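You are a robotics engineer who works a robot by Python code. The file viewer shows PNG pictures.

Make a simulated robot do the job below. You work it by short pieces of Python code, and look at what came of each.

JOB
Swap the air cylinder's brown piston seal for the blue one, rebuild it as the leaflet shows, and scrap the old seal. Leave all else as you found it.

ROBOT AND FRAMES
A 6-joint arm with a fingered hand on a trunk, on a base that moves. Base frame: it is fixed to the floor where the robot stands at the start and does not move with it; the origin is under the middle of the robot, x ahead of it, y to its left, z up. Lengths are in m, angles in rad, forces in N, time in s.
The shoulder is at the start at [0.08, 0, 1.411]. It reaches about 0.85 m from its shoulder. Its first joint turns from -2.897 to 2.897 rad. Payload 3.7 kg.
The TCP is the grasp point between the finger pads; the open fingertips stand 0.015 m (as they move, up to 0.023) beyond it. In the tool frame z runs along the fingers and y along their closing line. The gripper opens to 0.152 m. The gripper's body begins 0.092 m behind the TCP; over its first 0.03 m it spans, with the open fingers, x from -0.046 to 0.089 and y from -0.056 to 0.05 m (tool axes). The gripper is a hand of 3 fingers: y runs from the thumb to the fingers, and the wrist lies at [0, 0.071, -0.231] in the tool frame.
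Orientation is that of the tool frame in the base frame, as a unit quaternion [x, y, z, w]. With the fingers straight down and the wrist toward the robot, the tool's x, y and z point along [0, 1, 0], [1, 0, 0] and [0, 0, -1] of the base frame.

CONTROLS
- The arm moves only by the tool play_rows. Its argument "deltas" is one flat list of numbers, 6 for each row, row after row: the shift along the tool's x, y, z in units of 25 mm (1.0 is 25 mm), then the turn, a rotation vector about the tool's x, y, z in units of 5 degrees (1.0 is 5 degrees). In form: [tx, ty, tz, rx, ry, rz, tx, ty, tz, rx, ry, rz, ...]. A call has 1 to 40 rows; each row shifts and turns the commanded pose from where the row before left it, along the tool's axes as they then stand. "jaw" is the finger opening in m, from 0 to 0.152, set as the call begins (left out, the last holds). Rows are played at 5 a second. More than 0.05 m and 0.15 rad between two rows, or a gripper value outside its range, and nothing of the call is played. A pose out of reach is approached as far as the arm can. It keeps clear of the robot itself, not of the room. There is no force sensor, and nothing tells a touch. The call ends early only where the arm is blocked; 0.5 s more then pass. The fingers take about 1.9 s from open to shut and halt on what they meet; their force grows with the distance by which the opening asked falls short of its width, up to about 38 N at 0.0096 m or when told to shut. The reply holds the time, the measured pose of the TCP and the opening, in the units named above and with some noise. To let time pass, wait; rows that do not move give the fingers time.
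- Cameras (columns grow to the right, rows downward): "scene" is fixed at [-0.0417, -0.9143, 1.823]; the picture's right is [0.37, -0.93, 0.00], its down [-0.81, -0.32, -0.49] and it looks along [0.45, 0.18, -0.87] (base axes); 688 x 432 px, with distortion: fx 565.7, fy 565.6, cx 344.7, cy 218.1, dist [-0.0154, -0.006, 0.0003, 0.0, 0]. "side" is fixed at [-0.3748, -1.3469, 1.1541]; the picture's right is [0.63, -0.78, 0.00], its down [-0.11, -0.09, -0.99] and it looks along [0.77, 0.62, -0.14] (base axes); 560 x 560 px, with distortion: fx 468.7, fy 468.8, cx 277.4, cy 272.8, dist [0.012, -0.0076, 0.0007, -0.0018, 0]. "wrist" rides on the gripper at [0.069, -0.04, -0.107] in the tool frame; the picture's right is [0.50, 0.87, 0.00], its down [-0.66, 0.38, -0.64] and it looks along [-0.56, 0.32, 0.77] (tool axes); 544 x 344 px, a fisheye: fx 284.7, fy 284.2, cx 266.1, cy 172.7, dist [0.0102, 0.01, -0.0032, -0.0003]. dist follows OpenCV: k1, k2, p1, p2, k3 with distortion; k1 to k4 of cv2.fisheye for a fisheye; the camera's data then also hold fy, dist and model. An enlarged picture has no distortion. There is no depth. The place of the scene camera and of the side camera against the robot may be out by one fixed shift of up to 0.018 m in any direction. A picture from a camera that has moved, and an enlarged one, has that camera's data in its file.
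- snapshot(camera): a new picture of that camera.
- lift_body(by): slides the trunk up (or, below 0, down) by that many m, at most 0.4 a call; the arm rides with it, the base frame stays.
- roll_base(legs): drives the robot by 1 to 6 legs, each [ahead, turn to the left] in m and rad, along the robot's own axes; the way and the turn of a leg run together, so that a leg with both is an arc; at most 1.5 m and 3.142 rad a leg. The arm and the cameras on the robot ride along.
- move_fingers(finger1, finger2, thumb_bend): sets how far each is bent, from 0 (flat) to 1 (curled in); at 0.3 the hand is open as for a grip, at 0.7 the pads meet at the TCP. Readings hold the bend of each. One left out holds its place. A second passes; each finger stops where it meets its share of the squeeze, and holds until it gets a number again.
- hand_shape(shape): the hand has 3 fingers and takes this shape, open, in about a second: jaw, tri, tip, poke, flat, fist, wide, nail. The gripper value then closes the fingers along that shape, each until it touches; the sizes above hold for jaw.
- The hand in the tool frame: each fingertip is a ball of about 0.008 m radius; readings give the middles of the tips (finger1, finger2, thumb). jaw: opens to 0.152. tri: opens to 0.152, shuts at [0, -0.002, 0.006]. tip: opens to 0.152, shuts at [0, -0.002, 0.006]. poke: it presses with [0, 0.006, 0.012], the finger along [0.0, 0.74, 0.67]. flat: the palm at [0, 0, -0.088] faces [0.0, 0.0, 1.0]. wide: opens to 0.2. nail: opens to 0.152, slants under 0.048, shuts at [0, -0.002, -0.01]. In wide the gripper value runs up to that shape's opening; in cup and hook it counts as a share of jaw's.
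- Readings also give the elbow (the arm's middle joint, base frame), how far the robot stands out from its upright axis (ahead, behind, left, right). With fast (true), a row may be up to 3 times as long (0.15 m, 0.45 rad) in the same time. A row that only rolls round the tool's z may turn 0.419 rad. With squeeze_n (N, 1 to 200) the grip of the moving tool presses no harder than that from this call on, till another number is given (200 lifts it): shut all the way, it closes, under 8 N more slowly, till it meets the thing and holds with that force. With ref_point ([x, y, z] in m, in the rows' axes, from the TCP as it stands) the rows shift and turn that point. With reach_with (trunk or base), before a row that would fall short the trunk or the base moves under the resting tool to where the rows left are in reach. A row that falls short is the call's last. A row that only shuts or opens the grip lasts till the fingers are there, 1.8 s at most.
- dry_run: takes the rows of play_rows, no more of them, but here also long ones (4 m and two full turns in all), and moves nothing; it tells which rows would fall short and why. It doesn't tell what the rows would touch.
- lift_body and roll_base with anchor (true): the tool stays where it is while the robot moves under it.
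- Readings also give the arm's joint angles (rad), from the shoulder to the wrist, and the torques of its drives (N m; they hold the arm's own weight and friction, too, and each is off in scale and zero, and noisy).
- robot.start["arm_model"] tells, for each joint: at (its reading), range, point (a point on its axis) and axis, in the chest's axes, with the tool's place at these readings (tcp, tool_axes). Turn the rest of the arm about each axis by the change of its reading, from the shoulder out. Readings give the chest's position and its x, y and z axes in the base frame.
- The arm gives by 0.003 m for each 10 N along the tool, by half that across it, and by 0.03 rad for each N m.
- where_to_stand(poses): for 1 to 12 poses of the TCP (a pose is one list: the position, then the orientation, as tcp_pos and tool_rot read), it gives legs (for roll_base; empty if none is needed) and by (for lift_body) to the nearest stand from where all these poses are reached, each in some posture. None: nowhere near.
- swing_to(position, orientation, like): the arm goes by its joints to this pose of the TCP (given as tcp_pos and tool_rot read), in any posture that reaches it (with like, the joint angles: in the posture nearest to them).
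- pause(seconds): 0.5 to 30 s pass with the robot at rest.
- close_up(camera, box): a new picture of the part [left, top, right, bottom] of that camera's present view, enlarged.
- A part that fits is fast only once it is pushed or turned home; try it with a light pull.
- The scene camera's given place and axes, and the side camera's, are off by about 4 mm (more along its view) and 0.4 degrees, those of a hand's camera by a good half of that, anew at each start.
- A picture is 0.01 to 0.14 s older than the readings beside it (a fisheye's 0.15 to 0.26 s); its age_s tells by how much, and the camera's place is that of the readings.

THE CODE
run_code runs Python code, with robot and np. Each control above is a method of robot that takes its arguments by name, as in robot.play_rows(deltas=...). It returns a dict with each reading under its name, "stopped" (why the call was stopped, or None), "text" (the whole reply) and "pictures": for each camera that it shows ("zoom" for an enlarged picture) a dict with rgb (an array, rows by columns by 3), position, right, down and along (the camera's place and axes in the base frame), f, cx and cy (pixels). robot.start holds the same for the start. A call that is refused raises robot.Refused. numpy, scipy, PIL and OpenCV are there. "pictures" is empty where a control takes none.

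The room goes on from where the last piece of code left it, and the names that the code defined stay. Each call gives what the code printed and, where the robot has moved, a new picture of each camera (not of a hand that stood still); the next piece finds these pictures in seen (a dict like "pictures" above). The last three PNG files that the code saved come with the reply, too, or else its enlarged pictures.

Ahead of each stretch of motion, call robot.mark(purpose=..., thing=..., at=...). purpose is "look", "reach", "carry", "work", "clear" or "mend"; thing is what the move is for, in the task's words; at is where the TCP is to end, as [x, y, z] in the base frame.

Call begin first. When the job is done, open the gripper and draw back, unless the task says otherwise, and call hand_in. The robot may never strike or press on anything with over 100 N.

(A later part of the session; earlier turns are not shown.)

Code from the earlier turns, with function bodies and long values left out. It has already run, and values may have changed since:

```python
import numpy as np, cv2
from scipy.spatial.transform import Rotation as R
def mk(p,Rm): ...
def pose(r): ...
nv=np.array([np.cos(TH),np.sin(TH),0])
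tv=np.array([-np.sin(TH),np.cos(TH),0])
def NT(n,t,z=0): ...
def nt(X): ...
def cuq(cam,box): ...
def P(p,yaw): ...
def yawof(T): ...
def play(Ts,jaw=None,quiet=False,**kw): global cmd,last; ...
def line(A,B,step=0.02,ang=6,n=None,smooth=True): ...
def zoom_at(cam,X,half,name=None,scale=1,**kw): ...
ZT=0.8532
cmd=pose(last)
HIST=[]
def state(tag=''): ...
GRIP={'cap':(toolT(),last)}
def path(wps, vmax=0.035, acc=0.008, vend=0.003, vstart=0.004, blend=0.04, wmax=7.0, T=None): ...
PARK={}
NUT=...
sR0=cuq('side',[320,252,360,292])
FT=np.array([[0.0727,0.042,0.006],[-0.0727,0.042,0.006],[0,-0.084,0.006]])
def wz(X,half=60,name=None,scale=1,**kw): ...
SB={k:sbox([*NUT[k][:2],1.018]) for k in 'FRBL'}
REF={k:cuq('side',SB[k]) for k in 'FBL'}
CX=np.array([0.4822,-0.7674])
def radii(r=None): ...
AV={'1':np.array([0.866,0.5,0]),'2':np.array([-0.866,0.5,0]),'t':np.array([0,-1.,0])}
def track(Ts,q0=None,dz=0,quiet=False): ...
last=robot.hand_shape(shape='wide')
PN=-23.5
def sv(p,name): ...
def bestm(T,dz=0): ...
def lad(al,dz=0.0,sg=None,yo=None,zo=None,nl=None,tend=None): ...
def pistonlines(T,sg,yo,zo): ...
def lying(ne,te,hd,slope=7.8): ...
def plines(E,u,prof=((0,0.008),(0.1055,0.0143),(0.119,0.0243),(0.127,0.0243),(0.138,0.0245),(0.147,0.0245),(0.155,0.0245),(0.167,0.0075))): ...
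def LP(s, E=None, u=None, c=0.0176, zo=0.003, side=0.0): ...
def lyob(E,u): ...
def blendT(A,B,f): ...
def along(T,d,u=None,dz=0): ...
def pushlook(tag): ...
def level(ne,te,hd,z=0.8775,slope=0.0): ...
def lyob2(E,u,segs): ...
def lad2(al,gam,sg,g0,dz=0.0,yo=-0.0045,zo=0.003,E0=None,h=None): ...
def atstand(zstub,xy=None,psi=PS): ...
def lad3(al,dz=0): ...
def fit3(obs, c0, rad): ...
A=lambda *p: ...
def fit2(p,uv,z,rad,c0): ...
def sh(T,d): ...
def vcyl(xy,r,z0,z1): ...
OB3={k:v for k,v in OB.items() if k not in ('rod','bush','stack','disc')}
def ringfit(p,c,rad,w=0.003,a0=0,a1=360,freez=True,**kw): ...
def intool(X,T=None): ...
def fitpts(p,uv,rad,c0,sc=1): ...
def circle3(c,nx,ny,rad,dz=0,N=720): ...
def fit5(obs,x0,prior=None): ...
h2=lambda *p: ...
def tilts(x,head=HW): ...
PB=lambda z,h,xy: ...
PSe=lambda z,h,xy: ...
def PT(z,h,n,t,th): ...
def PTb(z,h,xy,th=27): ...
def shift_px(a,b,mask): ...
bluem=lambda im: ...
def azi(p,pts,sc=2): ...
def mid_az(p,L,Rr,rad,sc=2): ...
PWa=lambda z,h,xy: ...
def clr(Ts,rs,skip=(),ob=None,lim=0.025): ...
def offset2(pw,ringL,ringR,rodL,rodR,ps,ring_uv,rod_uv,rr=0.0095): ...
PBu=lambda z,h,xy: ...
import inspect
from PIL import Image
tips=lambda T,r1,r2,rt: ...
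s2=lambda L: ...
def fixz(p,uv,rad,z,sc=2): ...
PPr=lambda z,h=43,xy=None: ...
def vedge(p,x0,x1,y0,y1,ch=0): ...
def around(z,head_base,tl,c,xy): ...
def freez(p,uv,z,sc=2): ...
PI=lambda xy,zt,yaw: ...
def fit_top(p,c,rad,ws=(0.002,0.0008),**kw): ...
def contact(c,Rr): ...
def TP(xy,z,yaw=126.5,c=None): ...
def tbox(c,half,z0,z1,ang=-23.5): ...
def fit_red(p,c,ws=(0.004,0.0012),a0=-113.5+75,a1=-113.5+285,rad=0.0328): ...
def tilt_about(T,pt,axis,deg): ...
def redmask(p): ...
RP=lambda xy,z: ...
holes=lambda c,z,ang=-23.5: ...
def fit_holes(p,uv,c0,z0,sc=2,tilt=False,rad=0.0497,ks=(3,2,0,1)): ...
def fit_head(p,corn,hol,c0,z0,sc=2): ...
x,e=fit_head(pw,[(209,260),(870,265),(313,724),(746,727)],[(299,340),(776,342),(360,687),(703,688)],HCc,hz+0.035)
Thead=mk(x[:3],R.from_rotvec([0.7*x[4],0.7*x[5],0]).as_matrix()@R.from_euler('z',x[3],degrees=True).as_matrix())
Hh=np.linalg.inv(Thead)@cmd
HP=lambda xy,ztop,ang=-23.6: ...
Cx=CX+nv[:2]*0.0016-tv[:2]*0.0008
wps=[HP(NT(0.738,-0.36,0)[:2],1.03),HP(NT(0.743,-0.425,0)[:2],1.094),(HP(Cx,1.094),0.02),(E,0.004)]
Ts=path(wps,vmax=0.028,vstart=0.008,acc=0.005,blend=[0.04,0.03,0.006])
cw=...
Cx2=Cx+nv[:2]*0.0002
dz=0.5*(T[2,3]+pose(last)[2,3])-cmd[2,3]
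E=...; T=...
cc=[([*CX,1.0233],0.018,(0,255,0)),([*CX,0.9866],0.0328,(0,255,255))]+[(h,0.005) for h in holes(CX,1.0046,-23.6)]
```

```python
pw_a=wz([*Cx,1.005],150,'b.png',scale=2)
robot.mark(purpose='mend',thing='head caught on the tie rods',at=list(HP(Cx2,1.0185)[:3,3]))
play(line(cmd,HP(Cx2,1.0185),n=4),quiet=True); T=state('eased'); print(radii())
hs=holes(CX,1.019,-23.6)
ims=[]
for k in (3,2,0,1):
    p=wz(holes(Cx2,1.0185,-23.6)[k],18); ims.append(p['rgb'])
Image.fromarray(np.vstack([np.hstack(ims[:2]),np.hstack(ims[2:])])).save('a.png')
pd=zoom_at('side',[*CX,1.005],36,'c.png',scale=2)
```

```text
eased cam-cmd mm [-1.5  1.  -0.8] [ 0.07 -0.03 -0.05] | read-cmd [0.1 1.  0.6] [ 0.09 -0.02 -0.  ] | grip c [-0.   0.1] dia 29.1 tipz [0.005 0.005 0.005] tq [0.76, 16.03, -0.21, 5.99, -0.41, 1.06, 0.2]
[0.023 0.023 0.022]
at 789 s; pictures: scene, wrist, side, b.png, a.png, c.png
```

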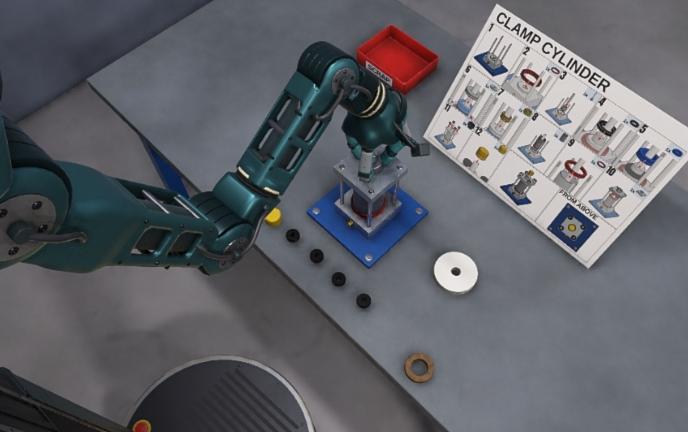

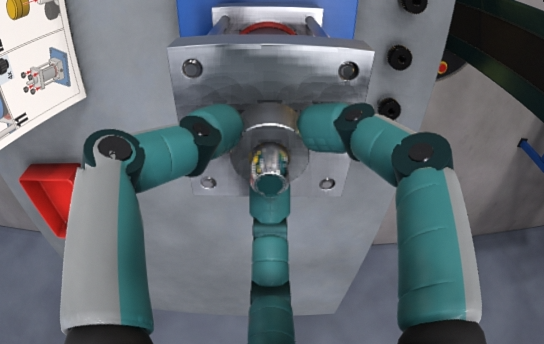

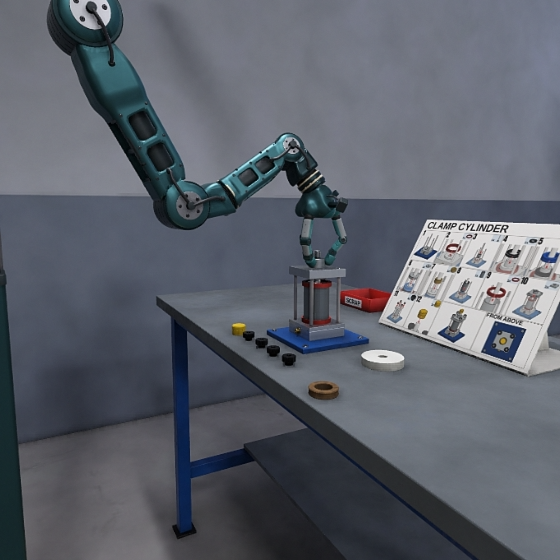

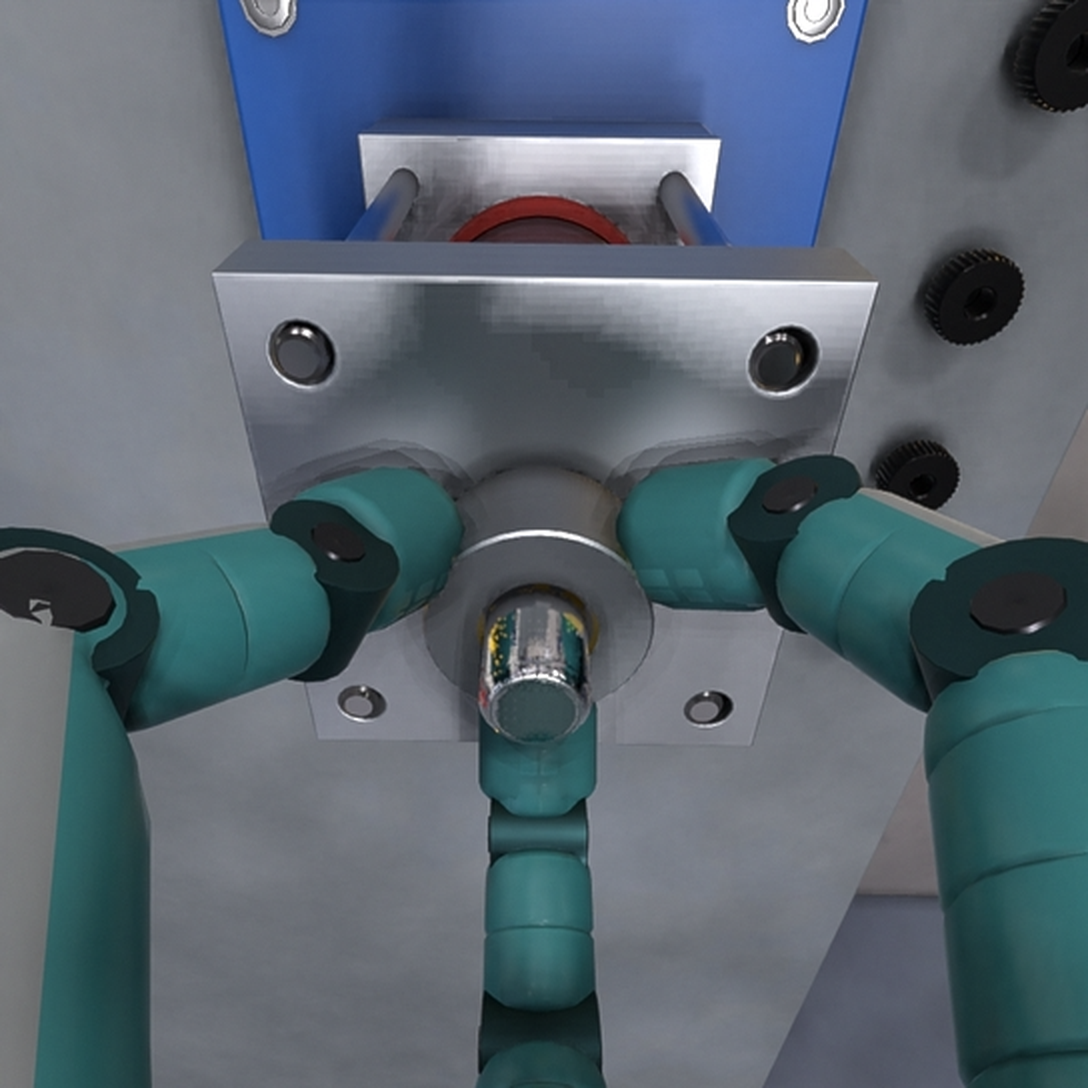

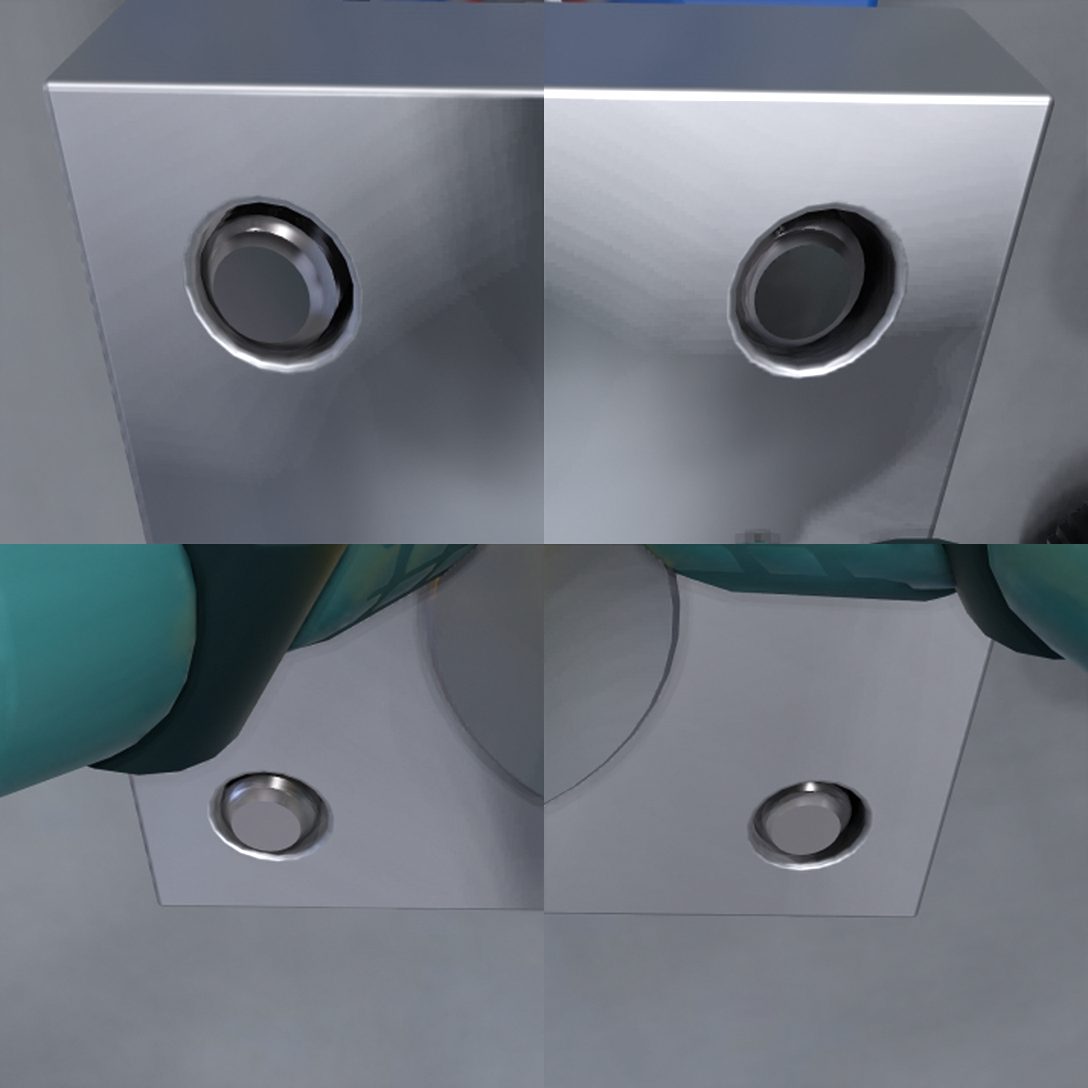

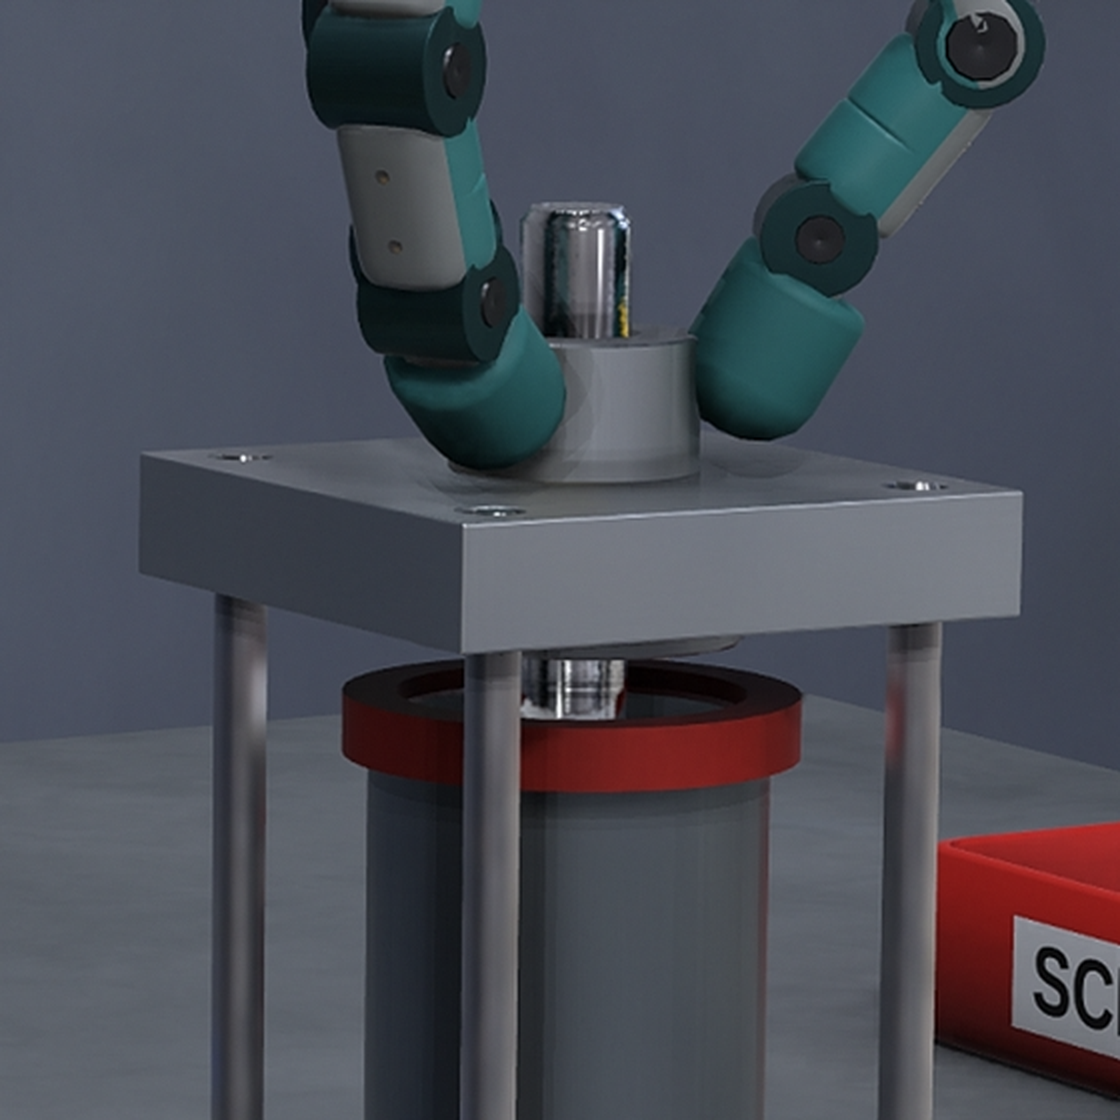

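```python
Cx3=Cx2+nv[:2]*0.0008+tv[:2]*0.0002
Ts=line(cmd,HP(Cx3,1.0195,-23.2),n=2); Ts+=line(Ts[-1],HP(Cx3,1.0135,-23.2),n=4)
play(Ts,quiet=True); T=state('retry'); print(radii())
pd=zoom_at('side',[*CX,1.005],36,'c.png')
ims=[wz(holes(Cx3,1.0155,-23.6)[k],18)['rgb'] for k in (3,2,0,1)]
Image.fromarray(np.vstack([np.hstack(ims[:2]),np.hstack(ims[2:])])).save('a.png')
```

```text
retry cam-cmd mm [-2.9  1.1 -1.1] [ 0.05 -0.11 -0.01] | read-cmd [-1.3  2.1  0.3] [ 0.23 -0.09  0.07] | grip c [-0.   0.1] dia 29.1 tipz [0.005 0.005 0.005] tq [0.41, 15.51, -0.56, 6.01, -0.24, 1.08, 0.29]
[0.023 0.023 0.022]
at 790 s; pictures: scene, wrist, side, c.png, a.png
```

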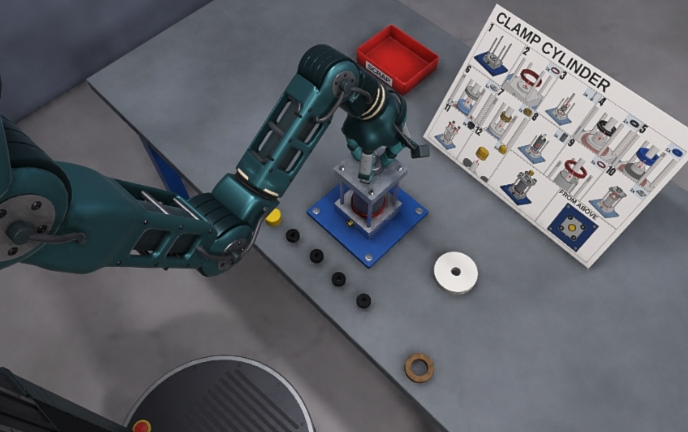

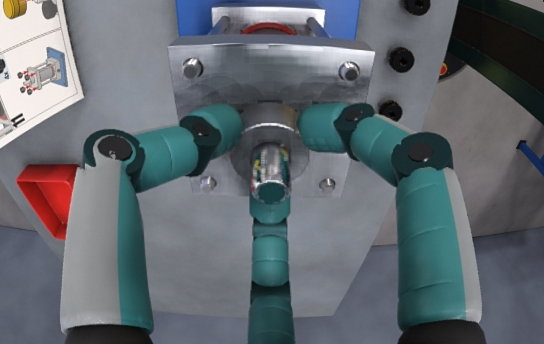

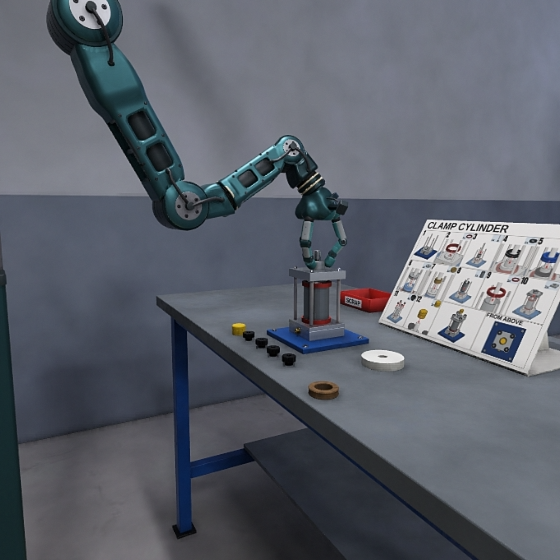

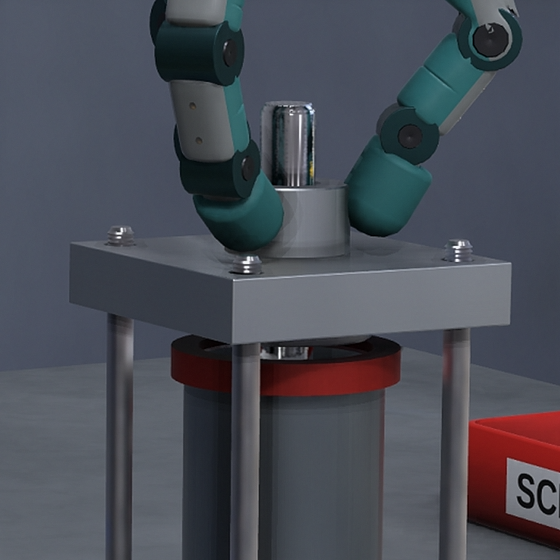

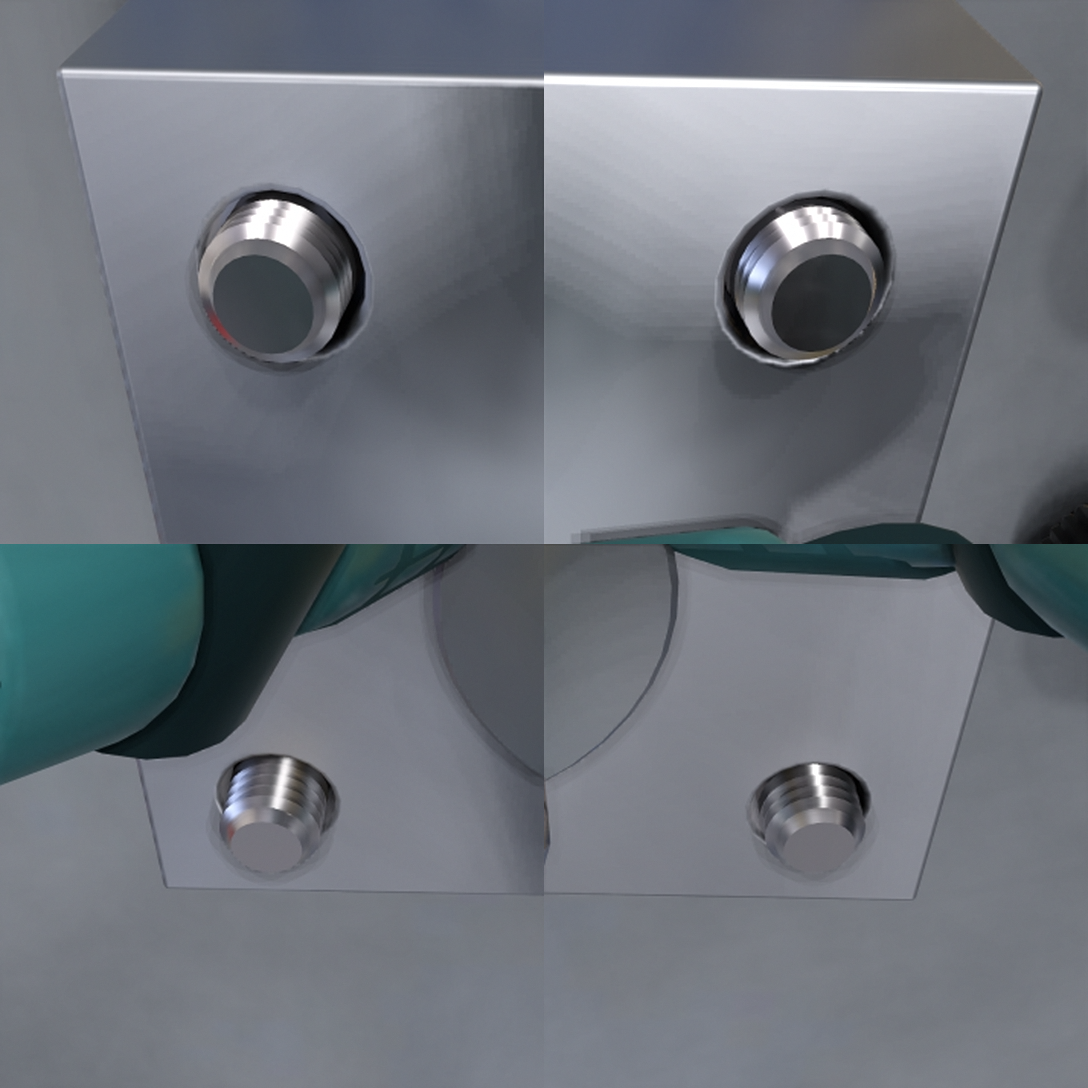

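```python
robot.mark(purpose='carry',thing='head onto its seat',at=list(HP(Cx3,1.0046)[:3,3]))
play(line(cmd,HP(Cx3,1.0018,-23.2),n=6),quiet=True); T=state('head seated'); print(radii())
cc=[([*CX,1.0233],0.018,(0,255,0)),([*CX,0.9866],0.0328,(0,255,255))]+[(h,0.005) for h in holes(CX,1.0046,-23.6)]
pd=zoom_at('side',[*CX,1.005],36,'c.png',circ=cc,scale=2)
```

```text
head seated cam-cmd mm [-1.9  1.8  2. ] [ 0.08 -0.18 -0.02] | read-cmd [0.3 2.1 3.3] [ 0.23 -0.09  0.07] | grip c [-0.   0.1] dia 29.1 tipz [0.005 0.005 0.005] tq [0.97, 14.71, 0.05, 4.88, -0.28, 1.02, 0.23]
[0.023 0.023 0.022]
at 792 s; pictures: scene, wrist, side, c.png
```

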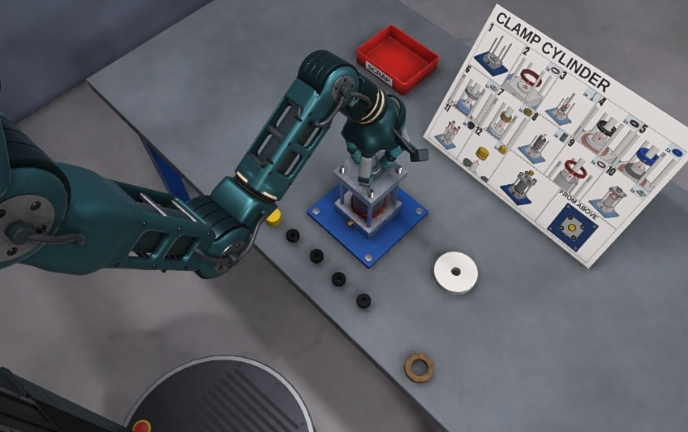

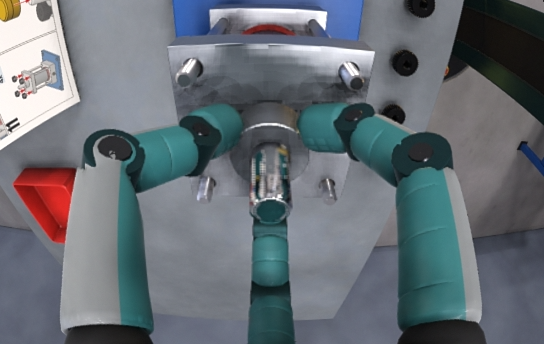

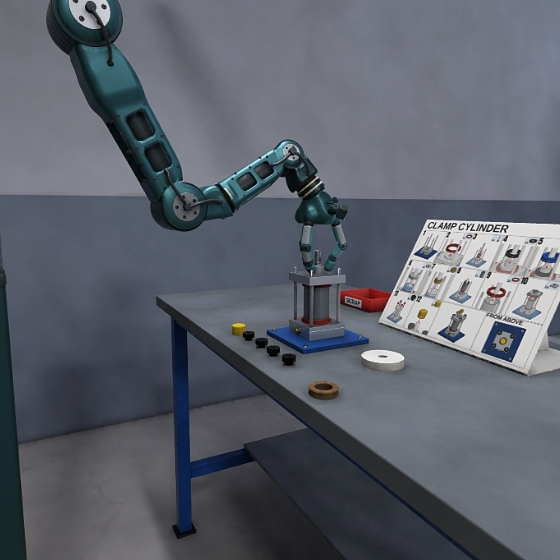

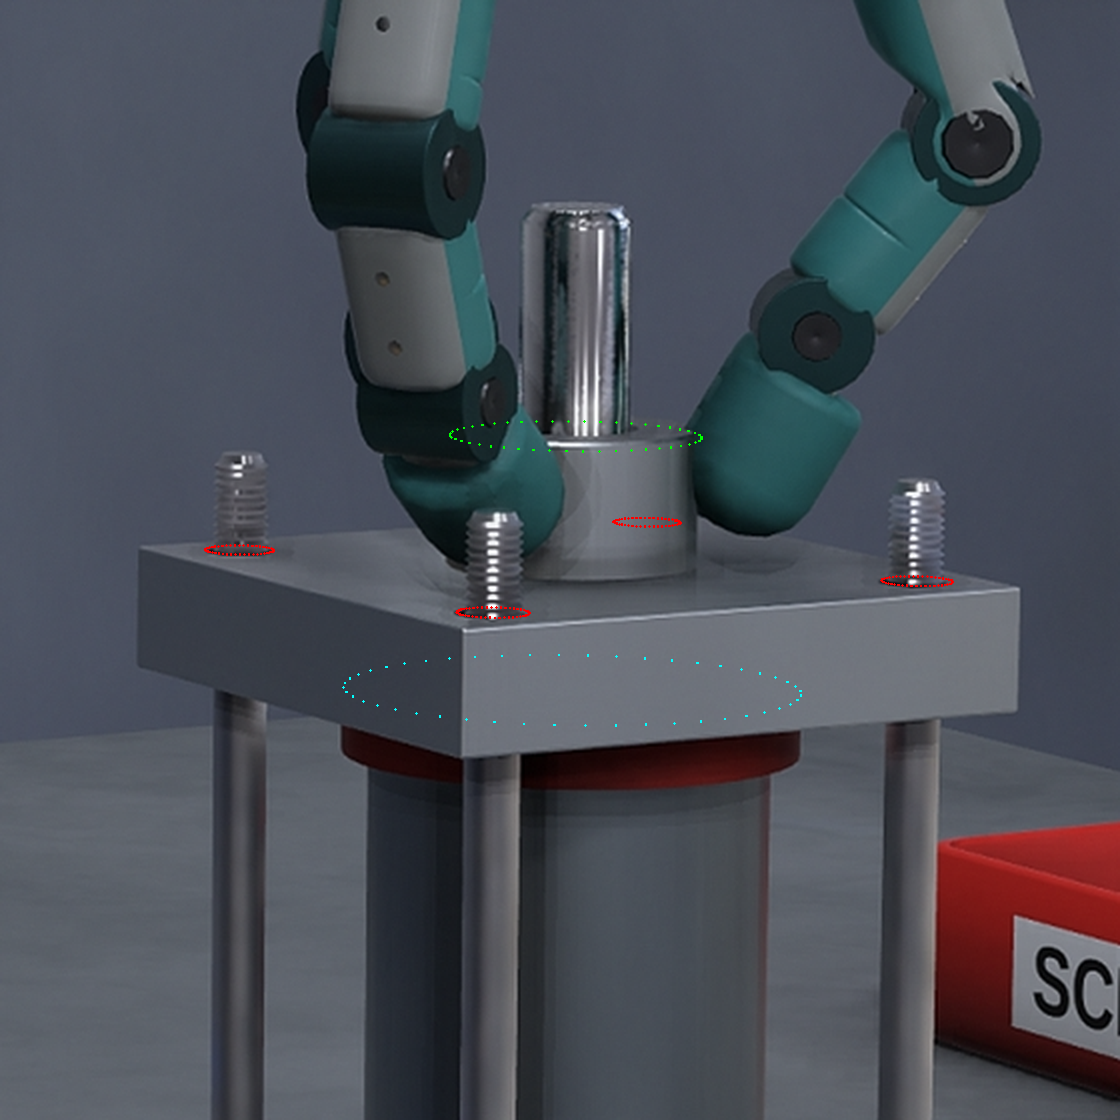

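```python
print(SB, REF.keys(), type(sR0), AV)
for k in 'FLB': print(k,np.round(GRIP[k][0][:3,3],4),round(yawof(GRIP[k][0]),1),radii(GRIP[k][1]))
print([(h[0],h[4]['time_s'],round(yawof(h[1]),1),np.round(h[1][:3,3],4).tolist(),np.round(radii(h[4]),4).tolist()) for h in HIST if h[4]['time_s']<380][:120])
```

```text
{'F': [296, 254, 328, 286], 'R': [322, 252, 354, 284], 'B': [306, 249, 338, 281], 'L': [279, 250, 311, 282]} dict_keys(['F', 'B', 'L', 'R']) <class 'dict'> {'1': array([0.866, 0.5  , 0.   ]), '2': array([-0.866,  0.5  ,  0.   ]), 't': array([ 0., -1.,  0.])}
F [ 0.436 -0.785  1.026] 132.0 [0.019 0.019 0.018]
L [ 0.465 -0.72   1.026] 147.0 [0.017 0.021 0.018]
B [ 0.529 -0.749  1.026] 92.0 [0.019 0.017 0.019]
[('above cap', 22.3, np.float64(120.0), [0.4825, -0.7671, 1.086], [0.0311, 0.0323, 0.032]), ('around cap', 23.6, np.float64(120.0), [0.484, -0.7656, 1.059], [0.0311, 0.0323, 0.032]), ('grip', 24.9, np.float64(120.0), [0.484, -0.7656, 1.059], [0.0207, 0.024, 0.021]), ('pull', 26.3, np.float64(120.0), [0.4815, -0.7668, 1.0725], [0.0192, 0.0211, 0.0202]), ('pull', 27.4, np.float64(120.0), [0.4815, -0.7668, 1.0865], [0.0192, 0.0211, 0.0202]), ('pull', 29.2, np.float64(120.0), [0.4815, -0.7668, 1.1045], [0.0192, 0.0211, 0.0202]), ('cap down', 33.1, np.float64(135.0), [0.4031, -0.5951, 0.869], [0.0192, 0.0211, 0.0188]), ('cap set', 33.8, np.float64(135.0), [0.4031, -0.5951, 0.867], [0.0192, 0.0211, 0.0188]), ('above R', 39.8, np.float64(87.0), [0.5003, -0.8135, 1.078], [0.0268, 0.0262, 0.0264]), ('at R', 41.7, np.float64(87.0), [0.5002, -0.8146, 1.0228], [0.0268, 0.0262, 0.0264]), ('grip R', 45.5, np.float64(87.0), [0.5002, -0.8146, 1.0228], [0.0176, 0.0199, 0.014]), ('turned R', 47.6, np.float64(137.0), [0.5017, -0.8139, 1.0228], [0.0176, 0.0185, 0.0128]), ('back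 R', 50.6, np.float64(87.0), [0.5003, -0.8126, 1.0225], [0.026, 0.0251, 0.0255]), ('end', 55.4, np.float64(141.5), [0.5036, -0.8157, 1.0225], [0.0205, 0.02, 0.0117]), ('start', 58.7, np.float64(80.5), [0.4989, -0.8175, 1.0215], [0.0282, 0.0286, 0.0284]), ('end', 62.6, np.float64(141.5), [0.5036, -0.8157, 1.0225], [0.0198, 0.0199, 0.0116]), ('start', 65.8, np.float64(80.5), [0.4989, -0.8175, 1.0215], [0.0273, 0.0279, 0.0275]), ('end', 69.7, np.float64(141.5), [0.5036, -0.8157, 1.0225], [0.0197, 0.022, 0.01]), ('start', 73.0, np.float64(80.5), [0.4989, -0.8175, 1.0215], [0.0267, 0.0282, 0.0281]), ('end', 76.9, np.float64(141.5), [0.5036, -0.8157, 1.0237], [0.0205, 0.02, 0.0107]), ('end', 83.8, np.float64(141.5), [0.5036, -0.8157, 1.0237], [0.0191, 0.0219, 0.0112]), ('end', 91.0, np.float64(141.5), [0.5036, -0.8157, 1.0237], [0.0208, 0.0206, 0.0122]), ('end', 97.7, np.float64(141.5), [0.5036, -0.8157, 1.0237], [0.0197, 0.0206, 0.0111]), ('end', 104.7, np.float64(141.5), [0.5036, -0.8157, 1.0237], [0.0199, 0.0205, 0.0104]), ('end', 111.6, np.float64(141.5), [0.5036, -0.8157, 1.0237], [0.0193, 0.0207, 0.0119]), ('end', 118.2, np.float64(141.5), [0.5036, -0.8157, 1.0253], [0.0194, 0.0196, 0.0125]), ('end', 125.2, np.float64(141.5), [0.5036, -0.8157, 1.0255], [0.018, 0.0224, 0.011]), ('end', 132.1, np.float64(141.5), [0.5036, -0.8157, 1.0257], [0.0196, 0.0205, 0.0109]), ('end', 139.1, np.float64(141.5), [0.5036, -0.8157, 1.0259], [0.0208, 0.0195, 0.0115]), ('straddle', 146.4, np.float64(111.5), [0.4394, -0.729, 1.0515], [0.0843, 0.0841, 0.0844]), ('down', 147.6, np.float64(111.5), [0.4382, -0.729, 1.0235], [0.0843, 0.0841, 0.0844]), ('contact', 148.8, np.float64(111.5), [0.4503, -0.7433, 1.0235], [0.0843, 0.0841, 0.0844]), ('mid', 150.5, np.float64(111.5), [0.4766, -0.7501, 1.0235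], [0.0843, 0.0841, 0.0849]), ('done', 154.7, np.float64(111.5), [0.4382, -0.729, 1.0235], [0.0843, 0.0841, 0.0839]), ('mid', 157.2, np.float64(111.5), [0.4751, -0.7475, 1.0205], [0.0843, 0.0841, 0.0877]), ('done', 161.5, np.float64(111.5), [0.4382, -0.729, 1.0205], [0.0843, 0.0841, 0.0838]), ('above R', 171.5, np.float64(111.5), [0.4997, -0.8126, 1.078], [0.0249, 0.0243, 0.0292]), ('at R', 173.3, np.float64(111.5), [0.499, -0.8138, 1.026], [0.0273, 0.0277, 0.0277]), ('grip', 174.8, np.float64(111.5), [0.499, -0.8138, 1.026], [0.0185, 0.0177, 0.0171]), ('lift', 176.3, np.float64(111.5), [0.499, -0.8138, 1.042], [0.0185, 0.0177, 0.0171]), ('park', 180.0, np.float64(105.0), [0.3034, -0.8244, 0.8715], [0.0185, 0.0177, 0.0171]), ('above F', 185.1, np.float64(110.5), [0.431, -0.7847, 1.06], [0.0275, 0.0273, 0.0269]), ('at F', 186.6, np.float64(110.5), [0.4308, -0.784, 1.0222], [0.0275, 0.0273, 0.0269]), ('end', 188.9, np.float64(138.5), [0.431, -0.7864, 1.0222], [0.0094, 0.021, 0.0177]), ('start', 191.3, np.float64(110.5), [0.4308, -0.784, 1.0222], [0.0281, 0.0274, 0.029]), ('end', 193.6, np.float64(138.5), [0.431, -0.7864, 1.0222], [0.0134, 0.02, 0.0188]), ('straddle', 200.5, np.float64(138.0), [0.521, -0.7294, 1.0195], [0.084, 0.0853, 0.0852]), ('above', 241.6, np.float64(132.0), [0.4357, -0.7848, 1.079], [0.019, 0.0185, 0.0248]), ('grip', 244.9, np.float64(132.0), [0.4362, -0.7846, 1.026], [0.0189, 0.0193, 0.0176]), ('lift', 246.3, np.float64(132.0), [0.4362, -0.7846, 1.042], [0.0189, 0.0193, 0.0176]), ('park', 249.4, np.float64(120.0), [0.3286, -0.7666, 0.8706], [0.0189, 0.0193, 0.0176]), ('above L', 254.0, np.float64(134.0), [0.4658, -0.7154, 1.058], [0.0255, 0.0245, 0.0263]), ('at L', 255.6, np.float64(134.0), [0.4659, -0.7145, 1.0225], [0.0255, 0.0245, 0.0263]), ('end',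 257.5, np.float64(150.5), [0.4641, -0.7143, 1.0225], [0.0188, 0.0106, 0.0217]), ('start', 259.5, np.float64(134.0), [0.4659, -0.7145, 1.0225], [0.0233, 0.0162, 0.0229]), ('end', 260.9, np.float64(150.5), [0.4641, -0.7143, 1.0225], [0.0196, 0.0122, 0.0187]), ('straddle', 267.4, np.float64(134.0), [0.4703, -0.808, 1.0195], [0.0845, 0.084, 0.0839]), ('above', 302.9, np.float64(147.0), [0.4642, -0.7203, 1.079], [0.0289, 0.0289, 0.0292]), ('grip', 306.4, np.float64(147.0), [0.4646, -0.7196, 1.026], [0.0168, 0.021, 0.0182]), ('lift', 307.9, np.float64(147.0), [0.4646, -0.7196, 1.042], [0.0166, 0.021, 0.0182]), ('park', 311.2, np.float64(125.0), [0.3537, -0.7088, 0.8706], [0.0166, 0.0202, 0.0182]), ('above B', 316.5, np.float64(76.0), [0.5323, -0.7481, 1.06], [0.0283, 0.0275, 0.0268]), ('at B', 318.1, np.float64(76.0), [0.5323, -0.7478, 1.0228], [0.0283, 0.0275, 0.0268]), ('end', 320.6, np.float64(110.0), [0.5311, -0.7458, 1.0228], [0.0196, 0.0083, 0.0196]), ('now', 323.1, np.float64(100.0), [0.5316, -0.7463, 1.055], [0.0264, 0.0262, 0.0269]), ('straddle', 327.6, np.float64(94.0), [0.4534, -0.8254, 1.0195], [0.0851, 0.0846, 0.0846]), ('above', 363.0, np.float64(92.0), [0.5285, -0.7489, 1.079], [0.0278, 0.0285, 0.0281]), ('grip', 366.3, np.float64(92.0), [0.5288, -0.7485, 1.026], [0.0188, 0.0173, 0.019]), ('lift', 367.8, np.float64(92.0), [0.5288, -0.7485, 1.042], [0.0188, 0.0173, 0.019]), ('park', 371.4, np.float64(102.0), [0.3776, -0.6538, 0.8706], [0.019, 0.0173, 0.0184]), ('above head', 376.3, np.float64(126.5), [0.4825, -0.7671, 1.082], [0.0313, 0.0316, 0.0314]), ('at boss', 378.3, np.float64(126.5), [0.4822, -0.7674, 1.0225], [0.0313, 0.0316, 0.0314])]
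at 792 s; pictures: none, as the robot has not moved
```

```python
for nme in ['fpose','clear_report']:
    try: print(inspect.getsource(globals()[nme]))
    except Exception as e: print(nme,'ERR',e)
Image.fromarray(np.vstack([np.hstack([REF['F']['rgb'],REF['L']['rgb']]),np.hstack([REF['B']['rgb'],REF['R']['rgb']])])).save('a.png')
sv(sR0,'b.png')
Image.fromarray(np.vstack([np.hstack([cuq('side',SB['F'])['rgb'],cuq('side',SB['L'])['rgb']]),np.hstack([cuq('side',SB['B'])['rgb'],cuq('side',SB['R'])['rgb']])])).save('c.png')
```

```text
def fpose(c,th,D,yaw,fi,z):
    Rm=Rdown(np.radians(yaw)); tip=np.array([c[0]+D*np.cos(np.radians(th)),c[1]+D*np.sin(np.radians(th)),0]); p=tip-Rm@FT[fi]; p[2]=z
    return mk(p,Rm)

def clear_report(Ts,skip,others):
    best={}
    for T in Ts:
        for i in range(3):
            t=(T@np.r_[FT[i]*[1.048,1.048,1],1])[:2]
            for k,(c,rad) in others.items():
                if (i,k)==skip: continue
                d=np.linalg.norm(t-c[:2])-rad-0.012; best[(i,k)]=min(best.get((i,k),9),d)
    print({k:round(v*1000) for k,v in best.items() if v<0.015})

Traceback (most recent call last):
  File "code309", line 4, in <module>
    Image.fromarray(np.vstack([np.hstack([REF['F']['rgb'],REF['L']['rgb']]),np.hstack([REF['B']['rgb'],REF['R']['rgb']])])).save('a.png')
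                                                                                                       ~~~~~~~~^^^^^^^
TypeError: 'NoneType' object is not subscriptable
at 792 s; pictures: none, as the robot has not moved
```

```python
Image.fromarray(np.vstack([np.hstack([REF['F']['rgb'],REF['L']['rgb']]),np.hstack([REF['B']['rgb'],sR0['rgb']])])).save('a.png')
Image.fromarray(np.vstack([np.hstack([cuq('side',SB['F'])['rgb'],cuq('side',SB['L'])['rgb']]),np.hstack([cuq('side',SB['B'])['rgb'],cuq('side',[320,252,360,292])['rgb']])])).save('c.png')
print(FT)
```

```text
[[ 0.073  0.042  0.006]
 [-0.073  0.042  0.006]
 [ 0.    -0.084  0.006]]
at 792 s; pictures: a.png, c.png
```

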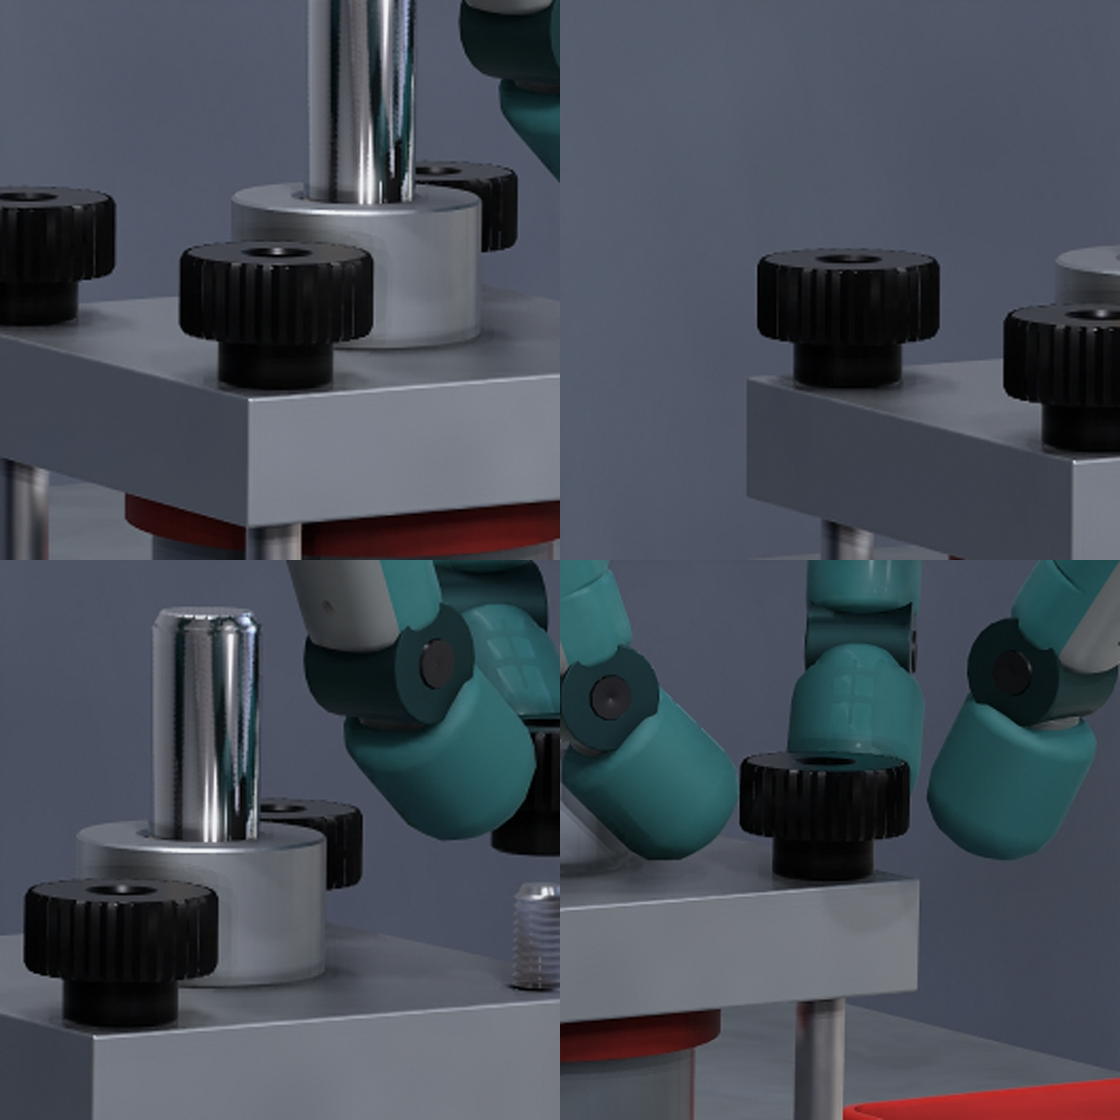

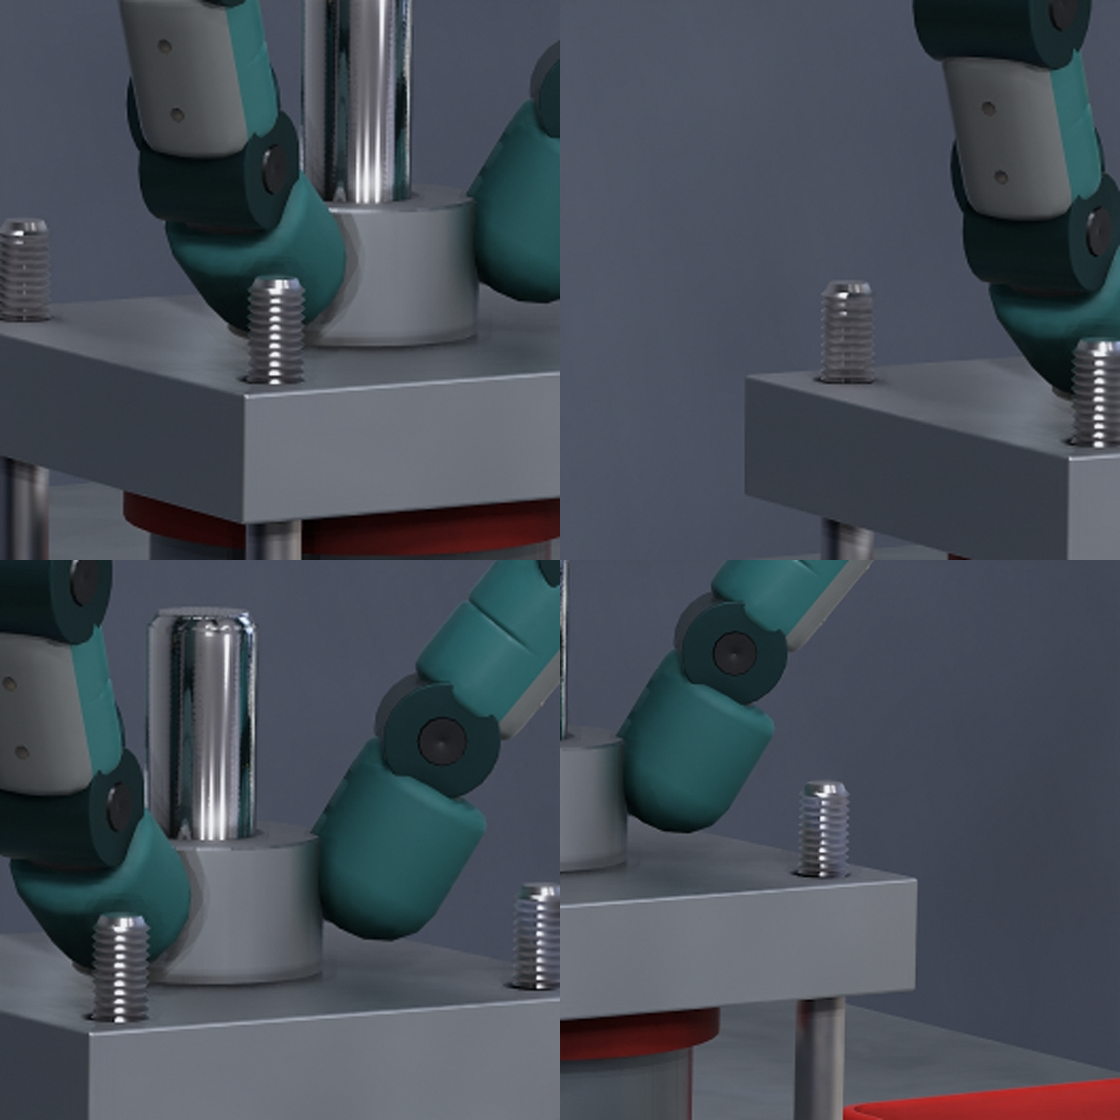

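```python
CAPc=NT(0.6105,-0.390,0)[:2]
def obs(on=(),parked='RFLB',cap=True):
    o={k:OB3[k] for k in ('table','plate','block','leaflet','disc','pseal')}
    o['headp']=tbox(CX,0.0458,0.9866,1.0046); o['boss']=vcyl(CX,0.018,1.0,1.0233); o['rod']=vcyl(CX,0.008,1.0,1.056)
    for k in 'FRBL':
        o['stud'+k]=vcyl(NUT[k][:2],0.004,0.897,1.0187)
        if k in on: o['nut'+k]=vcyl(NUT[k][:2],0.0135,1.0046,1.0225)
        if k in parked: o['p'+k]=vcyl(PN[k],0.0135,ZT,0.871)
    if cap: o['cap']=vcyl(CAPc,0.016,ZT,0.875)
    return o
PN={k:PARK[k][:2,3].copy() for k in 'RFLB'}
import io,contextlib
def qclr(*a,**k):
    with contextlib.redirect_stdout(io.StringIO()): return clr(*a,**k)
for k in 'BLFR':
    ob=obs(); row=[]
    for y in range(60,171,8):
        T=P([*NUT[k][:2],1.026],y)
        row.append('%d:%.0f/%.0f/%.2f'%(y,1000*qclr([T],(0.0185,)*3,ob=ob,skip=('stud'+k,'headp')),1000*qclr([T],(0.0275,)*3,ob=ob,skip=('stud'+k,'headp')),bestm(T)[0]))
    print(k,' '.join(row))
for k in 'BLFR':
    ob=obs(); row=[]
    for y in range(84,165,8):
        T=P([*PN[k],0.8706],y)
        row.append('%d:%.0f/%.2f'%(y,1000*qclr([T],(0.0285,)*3,ob=ob,skip=('p'+k,'table')),bestm(T)[0]))
    print('park',k,' '.join(row))
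pd=zoom_at('side',NT(0.608,-0.54,0.865),40,'a.png',circ=[([*PN[k],0.871],0.0133) for k in 'RFLB']+[([*CAPc,0.874],0.015)],scale=2)
ps=zoom_at('scene',NT(0.608,-0.54,0.865),55,'b.png',circ=[([*PN[k],0.871],0.0133) for k in 'RFLB']+[([*CAPc,0.874],0.015)],scale=2)
```

```text
B 60:7/5/0.03 68:11/10/0.10 76:14/14/0.16 84:15/16/0.23 92:12/11/0.29 100:8/7/0.36 108:5/2/0.42 116:2/-1/0.47 124:-4/-5/0.49 132:-8/-12/0.35 140:-11/-15/0.21 148:-9/-13/0.07 156:-5/-7/-0.07 164:-0/-2/-0.06
L 60:12/12/-0.12 68:9/8/-0.05 76:6/3/0.02 84:3/-0/0.09 92:-2/-4/0.16 100:-7/-10/0.23 108:-11/-15/0.29 116:-10/-14/0.35 124:-7/-9/0.40 132:-2/-3/0.33 140:4/0/0.20 148:6/4/0.07 156:10/8/-0.07 164:13/13/-0.07
F 60:-1/-3/-0.04 68:-6/-8/0.03 76:-10/-14/0.11 84:-11/-15/0.17 92:-8/-11/0.24 100:-3/-4/0.30 108:3/-1/0.36 116:6/3/0.41 124:9/7/0.31 132:12/12/0.18 140:16/16/0.04 148:13/13/-0.10 156:10/9/-0.05 164:7/4/0.09
R 60:-9/-12/0.10 68:-4/-6/0.16 76:1/-2/0.23 84:5/2/0.30 92:8/6/0.36 100:11/11/0.42 108:15/15/0.48 116:14/14/0.49 124:11/10/0.35 132:8/6/0.21 140:5/1/0.07 148:0/-2/-0.08 156:-5/-7/-0.06 164:-9/-12/0.09
park B 84:5/0.33 92:8/0.41 100:3/0.50 108:-1/0.59 116:-3/0.68 124:-4/0.77 132:-3/0.69 140:0/0.52 148:4/0.34 156:9/0.13 164:7/-0.08
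park L 84:8/0.44 92:11/0.53 100:9/0.62 108:5/0.71 116:3/0.79 124:2/0.64 132:2/0.46 140:4/0.27 148:7/0.06 156:11/-0.12 164:10/0.10
park F 84:8/0.57 92:11/0.66 100:12/0.75 108:8/0.73 116:5/0.56 124:4/0.38 132:4/0.18 140:6/-0.03 148:9/-0.03 156:11/0.18 164:10/0.38
park R 84:21/0.70 92:16/0.78 100:12/0.67 108:8/0.51 116:5/0.32 124:4/0.12 132:4/-0.09 140:6/0.03 148:9/0.23 156:13/0.43 164:18/0.60
at 792 s; pictures: a.png, b.png
```

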